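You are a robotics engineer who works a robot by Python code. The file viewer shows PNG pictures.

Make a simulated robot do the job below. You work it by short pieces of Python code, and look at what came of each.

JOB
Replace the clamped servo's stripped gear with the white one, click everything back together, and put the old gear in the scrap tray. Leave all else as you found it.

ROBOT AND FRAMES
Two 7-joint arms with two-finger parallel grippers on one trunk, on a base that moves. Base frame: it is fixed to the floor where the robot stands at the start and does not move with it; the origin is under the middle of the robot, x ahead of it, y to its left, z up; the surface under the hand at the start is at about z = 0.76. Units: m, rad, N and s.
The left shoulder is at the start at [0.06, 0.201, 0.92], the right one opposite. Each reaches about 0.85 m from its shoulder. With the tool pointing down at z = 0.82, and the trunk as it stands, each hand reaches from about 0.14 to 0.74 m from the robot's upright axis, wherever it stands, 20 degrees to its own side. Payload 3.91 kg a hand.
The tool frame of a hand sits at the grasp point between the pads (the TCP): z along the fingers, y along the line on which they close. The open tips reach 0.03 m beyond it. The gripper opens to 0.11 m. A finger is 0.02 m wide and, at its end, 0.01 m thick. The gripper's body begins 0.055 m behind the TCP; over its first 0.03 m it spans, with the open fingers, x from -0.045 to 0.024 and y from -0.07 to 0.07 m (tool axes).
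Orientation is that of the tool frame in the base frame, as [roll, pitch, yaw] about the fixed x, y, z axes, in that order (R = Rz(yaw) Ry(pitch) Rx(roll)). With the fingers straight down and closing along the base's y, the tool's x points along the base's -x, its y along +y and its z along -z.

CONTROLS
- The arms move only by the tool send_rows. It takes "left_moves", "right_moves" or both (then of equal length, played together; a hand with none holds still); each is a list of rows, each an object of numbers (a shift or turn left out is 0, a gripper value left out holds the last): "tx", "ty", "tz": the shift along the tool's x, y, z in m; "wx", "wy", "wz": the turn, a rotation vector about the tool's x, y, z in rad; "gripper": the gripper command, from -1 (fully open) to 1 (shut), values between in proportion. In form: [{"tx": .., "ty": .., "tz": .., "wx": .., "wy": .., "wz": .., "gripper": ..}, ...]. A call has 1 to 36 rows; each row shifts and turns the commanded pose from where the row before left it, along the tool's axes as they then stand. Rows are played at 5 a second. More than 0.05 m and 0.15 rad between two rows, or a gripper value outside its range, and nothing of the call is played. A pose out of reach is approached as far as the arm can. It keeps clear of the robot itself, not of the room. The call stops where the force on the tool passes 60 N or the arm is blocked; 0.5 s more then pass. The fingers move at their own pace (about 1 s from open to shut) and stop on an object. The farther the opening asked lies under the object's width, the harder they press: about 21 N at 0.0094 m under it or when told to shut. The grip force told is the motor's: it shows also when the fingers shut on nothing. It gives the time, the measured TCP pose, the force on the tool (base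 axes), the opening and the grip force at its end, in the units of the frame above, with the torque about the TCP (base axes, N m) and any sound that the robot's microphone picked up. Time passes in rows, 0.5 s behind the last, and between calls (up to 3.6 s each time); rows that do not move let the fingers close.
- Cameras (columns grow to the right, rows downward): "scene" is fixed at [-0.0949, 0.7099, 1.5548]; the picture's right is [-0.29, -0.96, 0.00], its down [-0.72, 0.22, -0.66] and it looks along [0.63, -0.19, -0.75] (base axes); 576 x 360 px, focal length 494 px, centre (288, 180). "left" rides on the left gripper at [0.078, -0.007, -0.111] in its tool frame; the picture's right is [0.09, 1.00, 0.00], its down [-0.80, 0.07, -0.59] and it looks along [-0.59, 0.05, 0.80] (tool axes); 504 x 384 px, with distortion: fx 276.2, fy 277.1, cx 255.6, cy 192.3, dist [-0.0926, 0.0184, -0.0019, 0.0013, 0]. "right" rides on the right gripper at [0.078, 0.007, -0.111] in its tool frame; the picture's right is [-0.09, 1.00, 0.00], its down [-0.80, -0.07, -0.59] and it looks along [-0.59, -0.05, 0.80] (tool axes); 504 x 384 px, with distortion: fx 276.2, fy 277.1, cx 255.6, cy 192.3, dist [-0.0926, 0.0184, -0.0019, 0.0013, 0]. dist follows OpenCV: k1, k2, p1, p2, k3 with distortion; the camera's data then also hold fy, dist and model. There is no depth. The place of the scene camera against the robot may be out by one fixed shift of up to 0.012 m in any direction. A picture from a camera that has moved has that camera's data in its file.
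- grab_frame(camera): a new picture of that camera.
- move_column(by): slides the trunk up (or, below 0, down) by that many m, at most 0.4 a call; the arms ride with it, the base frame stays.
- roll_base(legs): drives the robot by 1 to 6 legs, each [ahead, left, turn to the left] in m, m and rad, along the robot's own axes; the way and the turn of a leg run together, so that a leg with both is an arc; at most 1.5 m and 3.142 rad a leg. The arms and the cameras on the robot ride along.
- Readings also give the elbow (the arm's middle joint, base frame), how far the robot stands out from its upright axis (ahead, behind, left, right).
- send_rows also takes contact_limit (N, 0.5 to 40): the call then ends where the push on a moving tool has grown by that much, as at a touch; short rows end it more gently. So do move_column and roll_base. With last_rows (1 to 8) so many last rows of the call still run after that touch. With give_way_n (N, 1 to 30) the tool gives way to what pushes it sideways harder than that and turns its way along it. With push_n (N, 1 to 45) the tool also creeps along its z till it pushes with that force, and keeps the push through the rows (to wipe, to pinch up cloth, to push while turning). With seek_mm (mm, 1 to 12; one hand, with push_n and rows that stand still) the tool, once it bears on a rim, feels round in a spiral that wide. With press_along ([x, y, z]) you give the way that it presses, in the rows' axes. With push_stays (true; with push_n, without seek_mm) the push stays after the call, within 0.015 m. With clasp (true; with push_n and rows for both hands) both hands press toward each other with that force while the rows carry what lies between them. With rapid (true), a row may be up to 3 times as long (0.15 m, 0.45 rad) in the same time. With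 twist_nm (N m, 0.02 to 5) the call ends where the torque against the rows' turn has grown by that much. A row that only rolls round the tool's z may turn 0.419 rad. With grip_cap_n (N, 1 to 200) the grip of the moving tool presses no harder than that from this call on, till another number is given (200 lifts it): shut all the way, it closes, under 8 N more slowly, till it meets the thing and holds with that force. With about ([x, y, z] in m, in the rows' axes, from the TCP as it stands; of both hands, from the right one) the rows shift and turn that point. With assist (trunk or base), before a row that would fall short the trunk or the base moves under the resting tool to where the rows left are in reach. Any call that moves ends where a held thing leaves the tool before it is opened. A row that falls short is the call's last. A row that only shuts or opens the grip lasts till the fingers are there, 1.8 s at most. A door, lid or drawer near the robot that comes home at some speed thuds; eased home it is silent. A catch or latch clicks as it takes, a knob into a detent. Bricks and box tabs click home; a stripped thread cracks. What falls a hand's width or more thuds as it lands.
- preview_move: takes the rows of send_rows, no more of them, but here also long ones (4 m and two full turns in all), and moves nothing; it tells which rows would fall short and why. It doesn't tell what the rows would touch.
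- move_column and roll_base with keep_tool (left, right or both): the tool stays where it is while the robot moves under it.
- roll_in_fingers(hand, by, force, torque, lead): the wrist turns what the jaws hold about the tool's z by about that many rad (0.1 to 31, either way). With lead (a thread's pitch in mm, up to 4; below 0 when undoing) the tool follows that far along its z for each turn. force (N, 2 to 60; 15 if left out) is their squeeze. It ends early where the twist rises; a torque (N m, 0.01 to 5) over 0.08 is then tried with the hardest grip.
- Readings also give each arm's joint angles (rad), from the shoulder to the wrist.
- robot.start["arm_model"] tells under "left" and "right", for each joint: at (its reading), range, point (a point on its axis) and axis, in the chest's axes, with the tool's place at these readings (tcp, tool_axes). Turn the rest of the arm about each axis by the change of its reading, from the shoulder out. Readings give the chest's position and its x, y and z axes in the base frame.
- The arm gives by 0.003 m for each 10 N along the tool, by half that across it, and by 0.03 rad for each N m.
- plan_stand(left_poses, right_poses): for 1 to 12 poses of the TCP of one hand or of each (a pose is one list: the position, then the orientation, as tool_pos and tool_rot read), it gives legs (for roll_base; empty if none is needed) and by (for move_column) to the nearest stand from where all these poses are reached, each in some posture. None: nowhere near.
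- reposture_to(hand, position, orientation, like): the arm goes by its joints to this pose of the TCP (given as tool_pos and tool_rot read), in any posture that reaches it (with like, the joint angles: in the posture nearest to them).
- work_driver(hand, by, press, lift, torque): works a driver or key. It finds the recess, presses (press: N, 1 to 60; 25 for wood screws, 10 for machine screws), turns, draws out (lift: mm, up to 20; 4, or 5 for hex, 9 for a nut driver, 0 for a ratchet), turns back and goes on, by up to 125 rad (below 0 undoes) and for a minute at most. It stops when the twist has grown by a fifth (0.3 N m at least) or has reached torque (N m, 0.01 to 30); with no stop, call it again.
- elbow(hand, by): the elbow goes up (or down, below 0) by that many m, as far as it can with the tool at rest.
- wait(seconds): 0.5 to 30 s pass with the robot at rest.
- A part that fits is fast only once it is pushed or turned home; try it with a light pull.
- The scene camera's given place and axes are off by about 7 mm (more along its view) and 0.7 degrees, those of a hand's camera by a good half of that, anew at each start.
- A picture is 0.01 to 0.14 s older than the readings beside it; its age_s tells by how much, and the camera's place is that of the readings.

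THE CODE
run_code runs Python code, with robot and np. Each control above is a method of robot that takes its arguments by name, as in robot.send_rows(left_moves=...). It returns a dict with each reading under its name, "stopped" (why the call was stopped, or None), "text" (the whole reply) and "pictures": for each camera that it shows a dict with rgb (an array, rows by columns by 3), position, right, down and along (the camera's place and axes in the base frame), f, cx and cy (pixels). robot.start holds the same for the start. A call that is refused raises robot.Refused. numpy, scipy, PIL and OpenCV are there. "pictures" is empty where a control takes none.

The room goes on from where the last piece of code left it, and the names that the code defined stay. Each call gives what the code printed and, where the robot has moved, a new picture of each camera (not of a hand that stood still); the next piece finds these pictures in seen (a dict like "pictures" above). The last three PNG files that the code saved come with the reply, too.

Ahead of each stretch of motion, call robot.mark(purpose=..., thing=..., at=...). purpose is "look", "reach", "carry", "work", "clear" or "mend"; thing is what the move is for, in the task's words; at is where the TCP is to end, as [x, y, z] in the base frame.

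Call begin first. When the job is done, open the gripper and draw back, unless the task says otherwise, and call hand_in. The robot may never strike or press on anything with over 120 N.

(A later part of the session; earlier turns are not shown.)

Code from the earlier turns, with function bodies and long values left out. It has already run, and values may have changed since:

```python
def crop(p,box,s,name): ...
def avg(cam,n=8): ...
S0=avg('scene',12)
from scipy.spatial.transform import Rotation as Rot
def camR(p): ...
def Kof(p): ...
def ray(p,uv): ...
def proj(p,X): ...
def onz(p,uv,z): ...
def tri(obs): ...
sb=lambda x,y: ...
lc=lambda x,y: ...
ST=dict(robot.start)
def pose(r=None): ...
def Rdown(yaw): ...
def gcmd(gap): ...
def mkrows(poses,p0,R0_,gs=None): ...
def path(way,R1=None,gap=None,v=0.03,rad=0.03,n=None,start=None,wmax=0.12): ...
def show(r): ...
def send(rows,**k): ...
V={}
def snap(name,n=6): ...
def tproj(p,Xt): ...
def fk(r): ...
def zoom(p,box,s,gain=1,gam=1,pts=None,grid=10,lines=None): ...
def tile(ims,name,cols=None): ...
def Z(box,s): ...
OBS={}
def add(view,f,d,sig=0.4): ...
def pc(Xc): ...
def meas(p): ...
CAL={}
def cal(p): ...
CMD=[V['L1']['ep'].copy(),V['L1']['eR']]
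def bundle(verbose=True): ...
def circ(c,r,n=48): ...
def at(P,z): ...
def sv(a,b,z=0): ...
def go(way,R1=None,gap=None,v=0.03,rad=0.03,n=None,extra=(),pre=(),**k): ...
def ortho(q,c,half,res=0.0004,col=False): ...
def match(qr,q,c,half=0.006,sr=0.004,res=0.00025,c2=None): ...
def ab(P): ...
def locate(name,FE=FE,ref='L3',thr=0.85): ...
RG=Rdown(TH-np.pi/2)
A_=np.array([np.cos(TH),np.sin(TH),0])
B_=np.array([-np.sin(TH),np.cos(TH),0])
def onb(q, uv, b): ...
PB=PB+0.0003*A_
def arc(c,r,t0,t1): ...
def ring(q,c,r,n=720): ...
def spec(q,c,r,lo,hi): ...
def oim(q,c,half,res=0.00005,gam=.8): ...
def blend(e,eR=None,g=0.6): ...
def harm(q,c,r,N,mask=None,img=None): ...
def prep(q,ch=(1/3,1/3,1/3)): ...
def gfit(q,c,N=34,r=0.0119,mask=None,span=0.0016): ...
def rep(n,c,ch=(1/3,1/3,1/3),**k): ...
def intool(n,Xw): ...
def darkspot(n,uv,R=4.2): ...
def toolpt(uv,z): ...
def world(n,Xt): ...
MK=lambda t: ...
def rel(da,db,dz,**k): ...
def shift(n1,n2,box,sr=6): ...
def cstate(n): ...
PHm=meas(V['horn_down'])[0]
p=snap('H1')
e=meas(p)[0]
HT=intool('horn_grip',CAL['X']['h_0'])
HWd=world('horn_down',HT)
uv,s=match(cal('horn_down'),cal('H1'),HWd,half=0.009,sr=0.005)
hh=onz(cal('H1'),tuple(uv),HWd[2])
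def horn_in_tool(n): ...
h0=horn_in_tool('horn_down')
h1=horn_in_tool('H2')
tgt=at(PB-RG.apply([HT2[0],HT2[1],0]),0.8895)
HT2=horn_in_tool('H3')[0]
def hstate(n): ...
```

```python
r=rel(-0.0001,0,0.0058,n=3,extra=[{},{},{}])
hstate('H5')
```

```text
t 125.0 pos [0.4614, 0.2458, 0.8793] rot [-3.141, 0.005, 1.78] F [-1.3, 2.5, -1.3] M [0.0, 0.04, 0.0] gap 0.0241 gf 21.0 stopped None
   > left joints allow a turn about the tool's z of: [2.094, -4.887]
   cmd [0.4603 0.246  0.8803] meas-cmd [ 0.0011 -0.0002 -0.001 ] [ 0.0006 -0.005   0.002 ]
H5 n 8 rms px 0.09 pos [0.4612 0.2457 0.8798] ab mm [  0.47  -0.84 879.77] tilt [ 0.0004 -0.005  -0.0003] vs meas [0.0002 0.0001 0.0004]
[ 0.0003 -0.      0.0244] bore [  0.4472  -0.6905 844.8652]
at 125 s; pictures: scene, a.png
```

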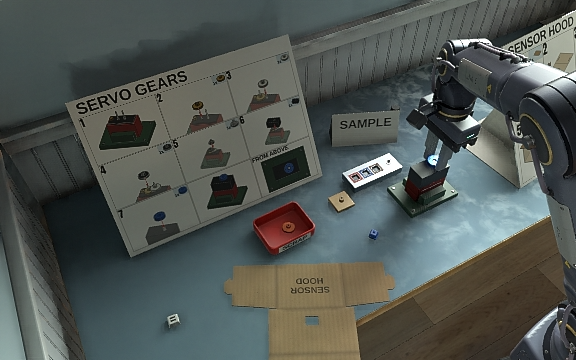

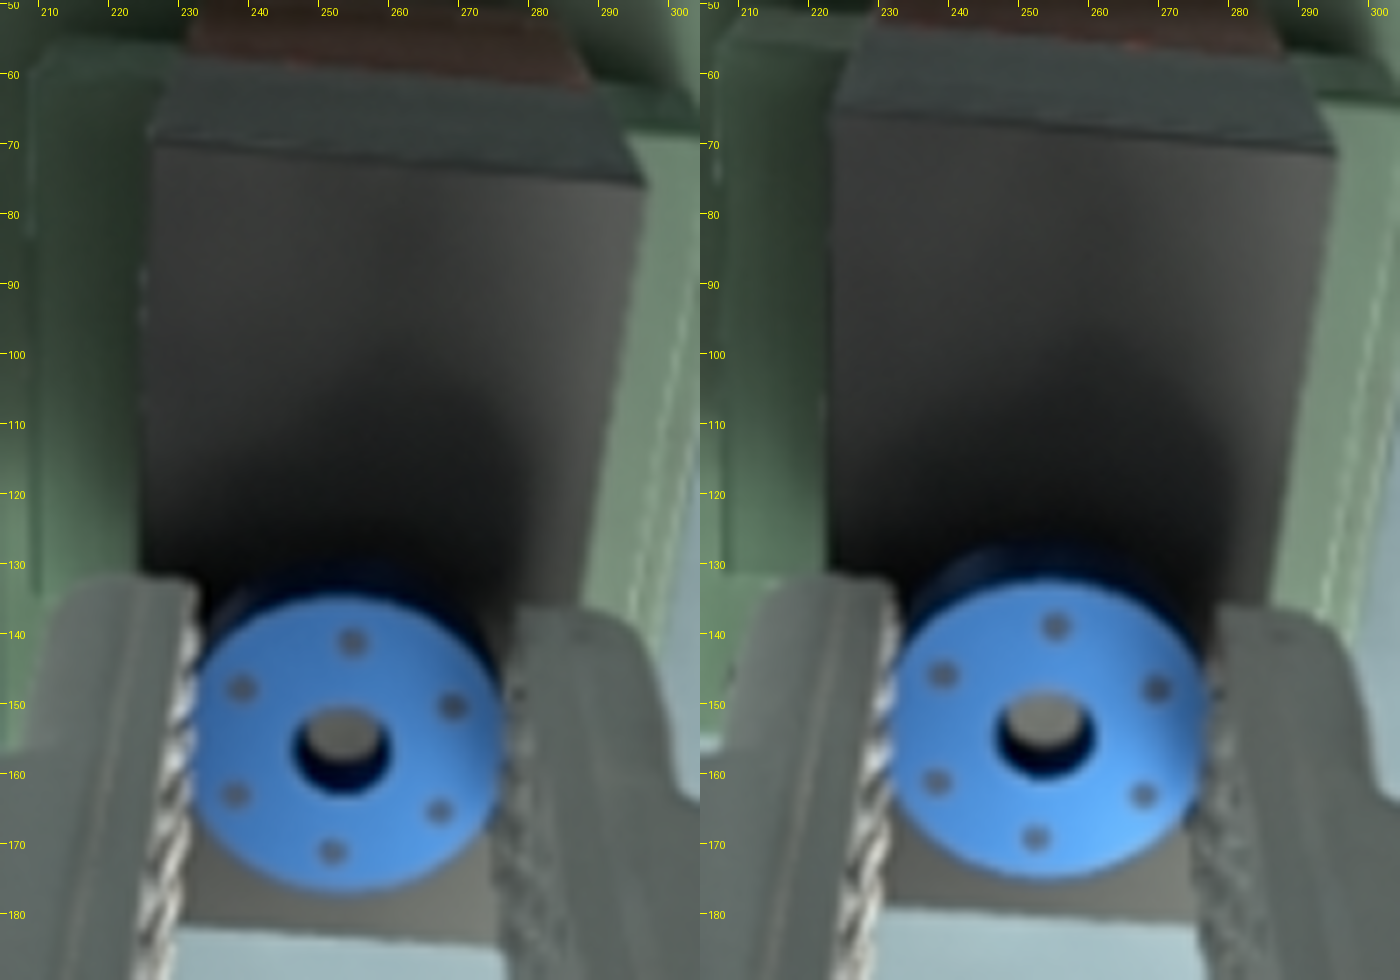

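```python
r=rel(-0.0001,0.0002,0.0005,n=1,extra=[{},{},{}])
hstate('H6')
```

```text
t 125.9 pos [0.4612, 0.2458, 0.8794] rot [3.138, 0.008, 1.781] F [0.6, -0.3, -4.1] M [0.06, 0.0, 0.01] gap 0.0241 gf 20.9 stopped None
   > left joints allow a turn about the tool's z of: [2.094, -4.887]
   cmd [0.4602 0.2461 0.8808] meas-cmd [ 0.001  -0.0003 -0.0014] [-0.0036 -0.008   0.001 ]
H6 n 8 rms px 0.08 pos [0.461  0.2456 0.8796] ab mm [  0.27  -0.81 879.62] tilt [-0.0035 -0.0066 -0.0002] vs meas [-0.0002 -0.0002  0.0007]
[0.0003 0.     0.0244] bore [  0.3938  -0.729  844.7213]
at 126 s; pictures: scene, a.png
```

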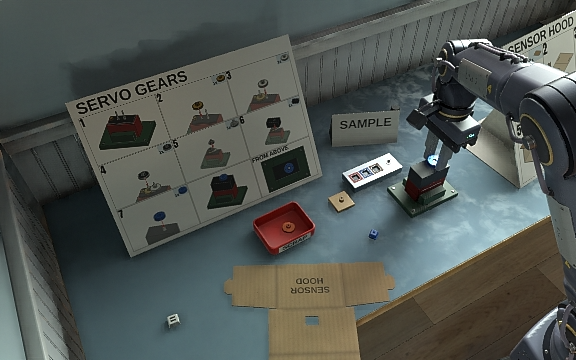

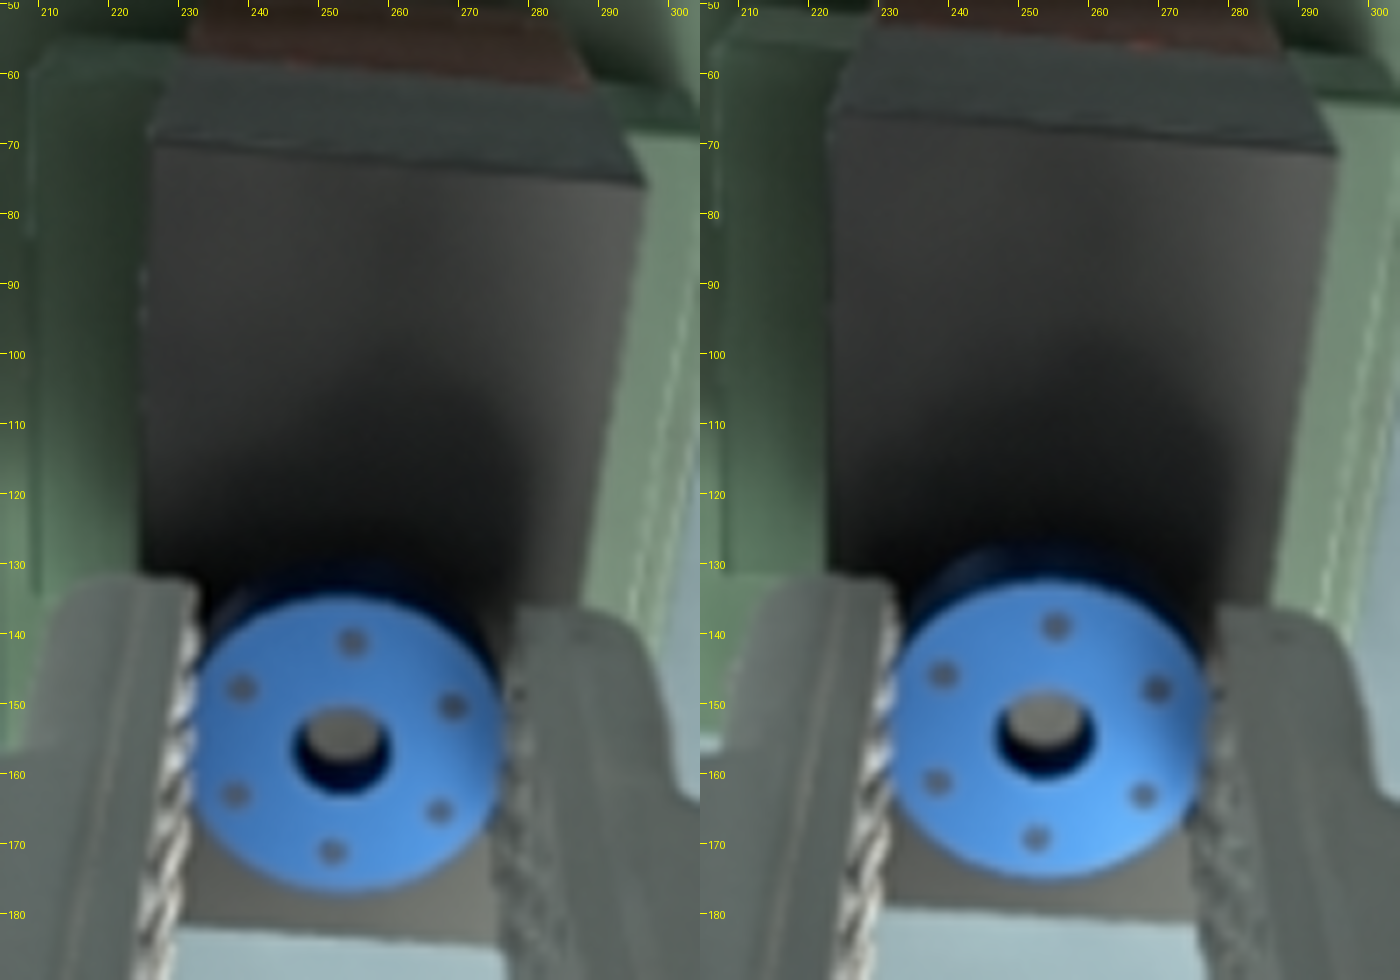

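```python
robot.mark(purpose='clear',thing='servo horn',at=[0.43,0.31,0.98])
r=rel(0,0,-0.0026,n=2,extra=[dict(gripper=gcmd(0.04))])
r=go([at(CMD[0],0.93),[0.43,0.31,0.98]],RG,gap=0.11,rad=0.03)
snap('end'); locate('end')
S1=avg('scene',10)
tile([zoom(s,(240,130,480,270),4,grid=0) for s in [S0,S1]],'a.png',1)
tile([oim(cal(n),sv(0,0.01,0.85),0.045,0.00013) for n in ['L1','end']],'b.png')
V['S0']=S0;V['S1']=S1
for k,b in dict(horn=(425,153,445,171),cover=(408,163,428,190),tray=(250,200,318,258),stand=(326,200,340,214),blue=(366,226,382,242),panel=(342,170,380,194),card=(340,255,400,310),board=(100,150,260,250)).items(): print(k,shift('S0','S1',b))
```

```text
t 127.0 pos [0.46, 0.2465, 0.8785] rot [3.138, 0.008, 1.781] F [-0.3, 1.0, 0.1] M [-0.03, -0.02, 0.01] gap 0.04 gf 0.0 stopped None
   > left joints allow a turn about the tool's z of: [2.094, -4.887]
   cmd [0.4602 0.2461 0.8782] meas-cmd [-0.0002  0.0004  0.0003] [-0.0036 -0.008   0.001 ]
t 128.8 pos [0.4297, 0.3098, 0.9812] rot [3.136, 0.004, 1.778] F [0.7, 0.5, -0.1] M [-0.01, 0.02, -0.01] gap 0.1096 gf 0.1 stopped None
   > left joints allow a turn about the tool's z of: [1.745, -4.363]
   cmd [0.43 0.31 0.98] meas-cmd [-0.0003 -0.0002  0.0012] [-0.0056 -0.004   0.004 ]
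end n 9 rms px 0.1 pos [0.43   0.3093 0.9799] ab mm [-16.69  67.95 979.9 ] tilt [-0.0054 -0.0043  0.0015] vs meas [ 0.0002 -0.0006 -0.0011]
horn [0.     0.     0.7967]
cover [0.     0.     0.9987]
tray [-0.125  -0.125   0.9681]
stand [-0.5    -0.25    0.6139]
blue [0.     0.     0.9983]
panel [0.     0.     0.9976]
card [0.    0.    0.974]
board [0.     0.     0.9986]
at 129 s; pictures: scene, left, a.png, b.png
```

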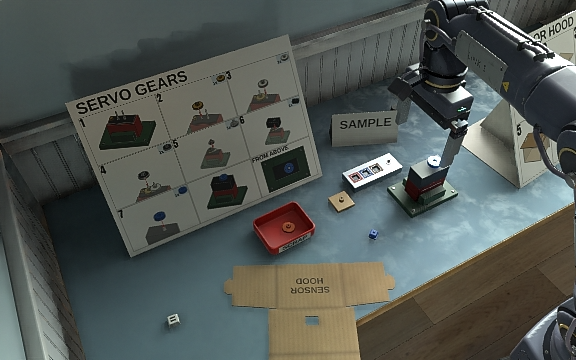

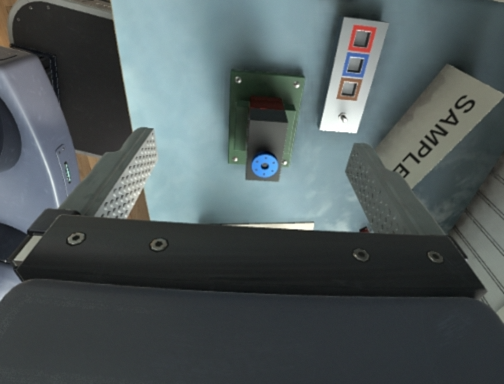

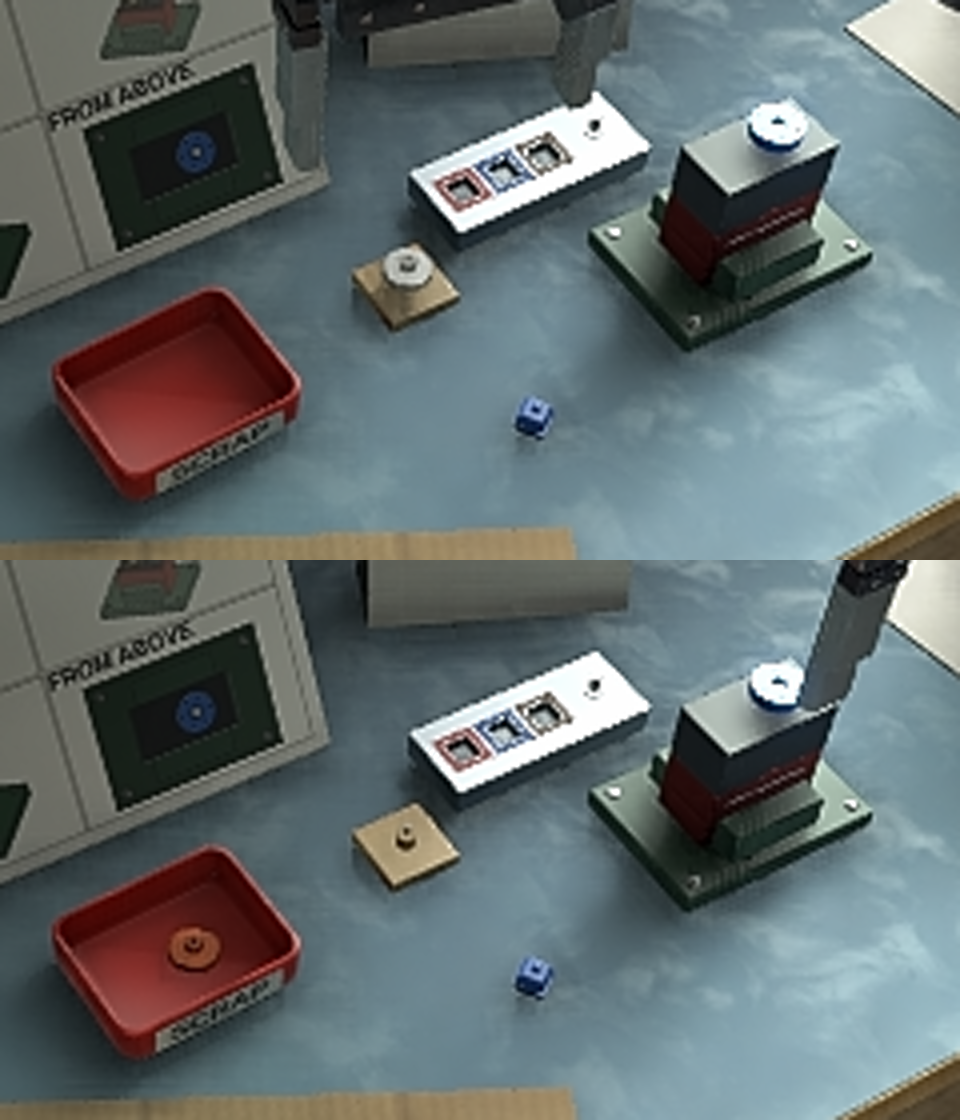

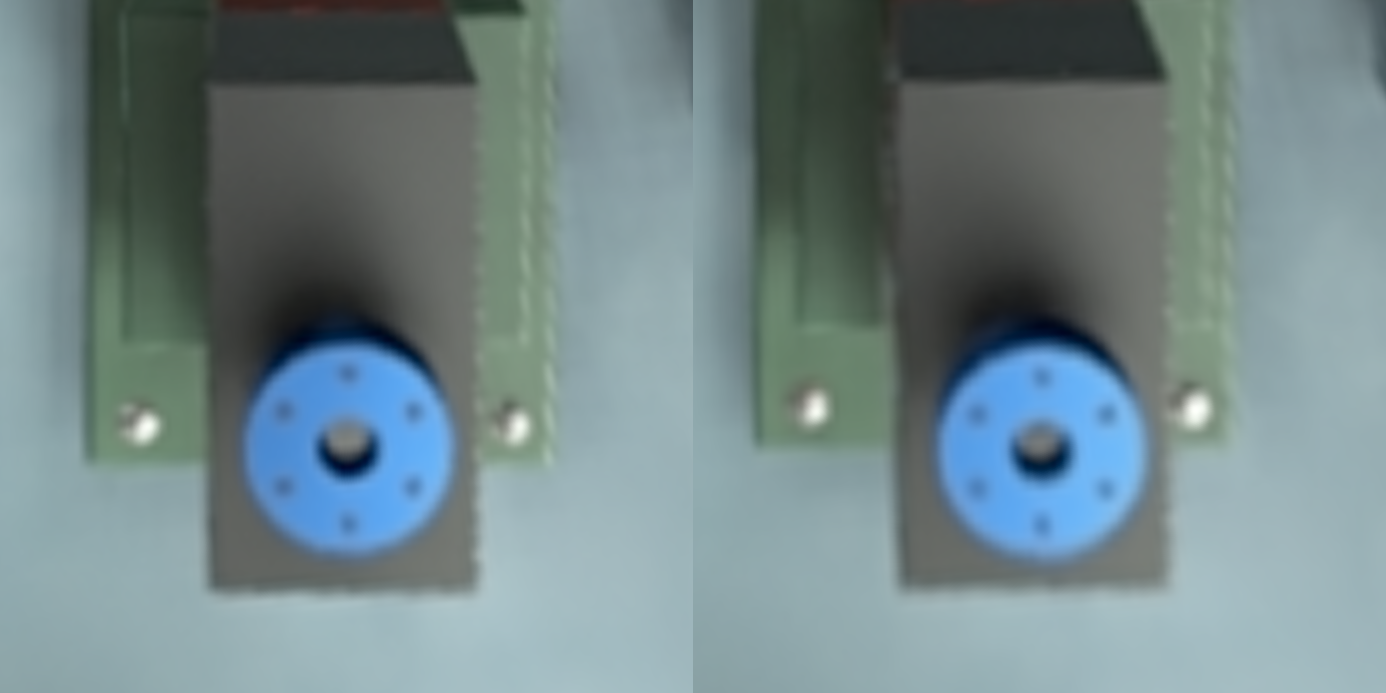

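Request:
hand_in()

```text
Handed in.
```

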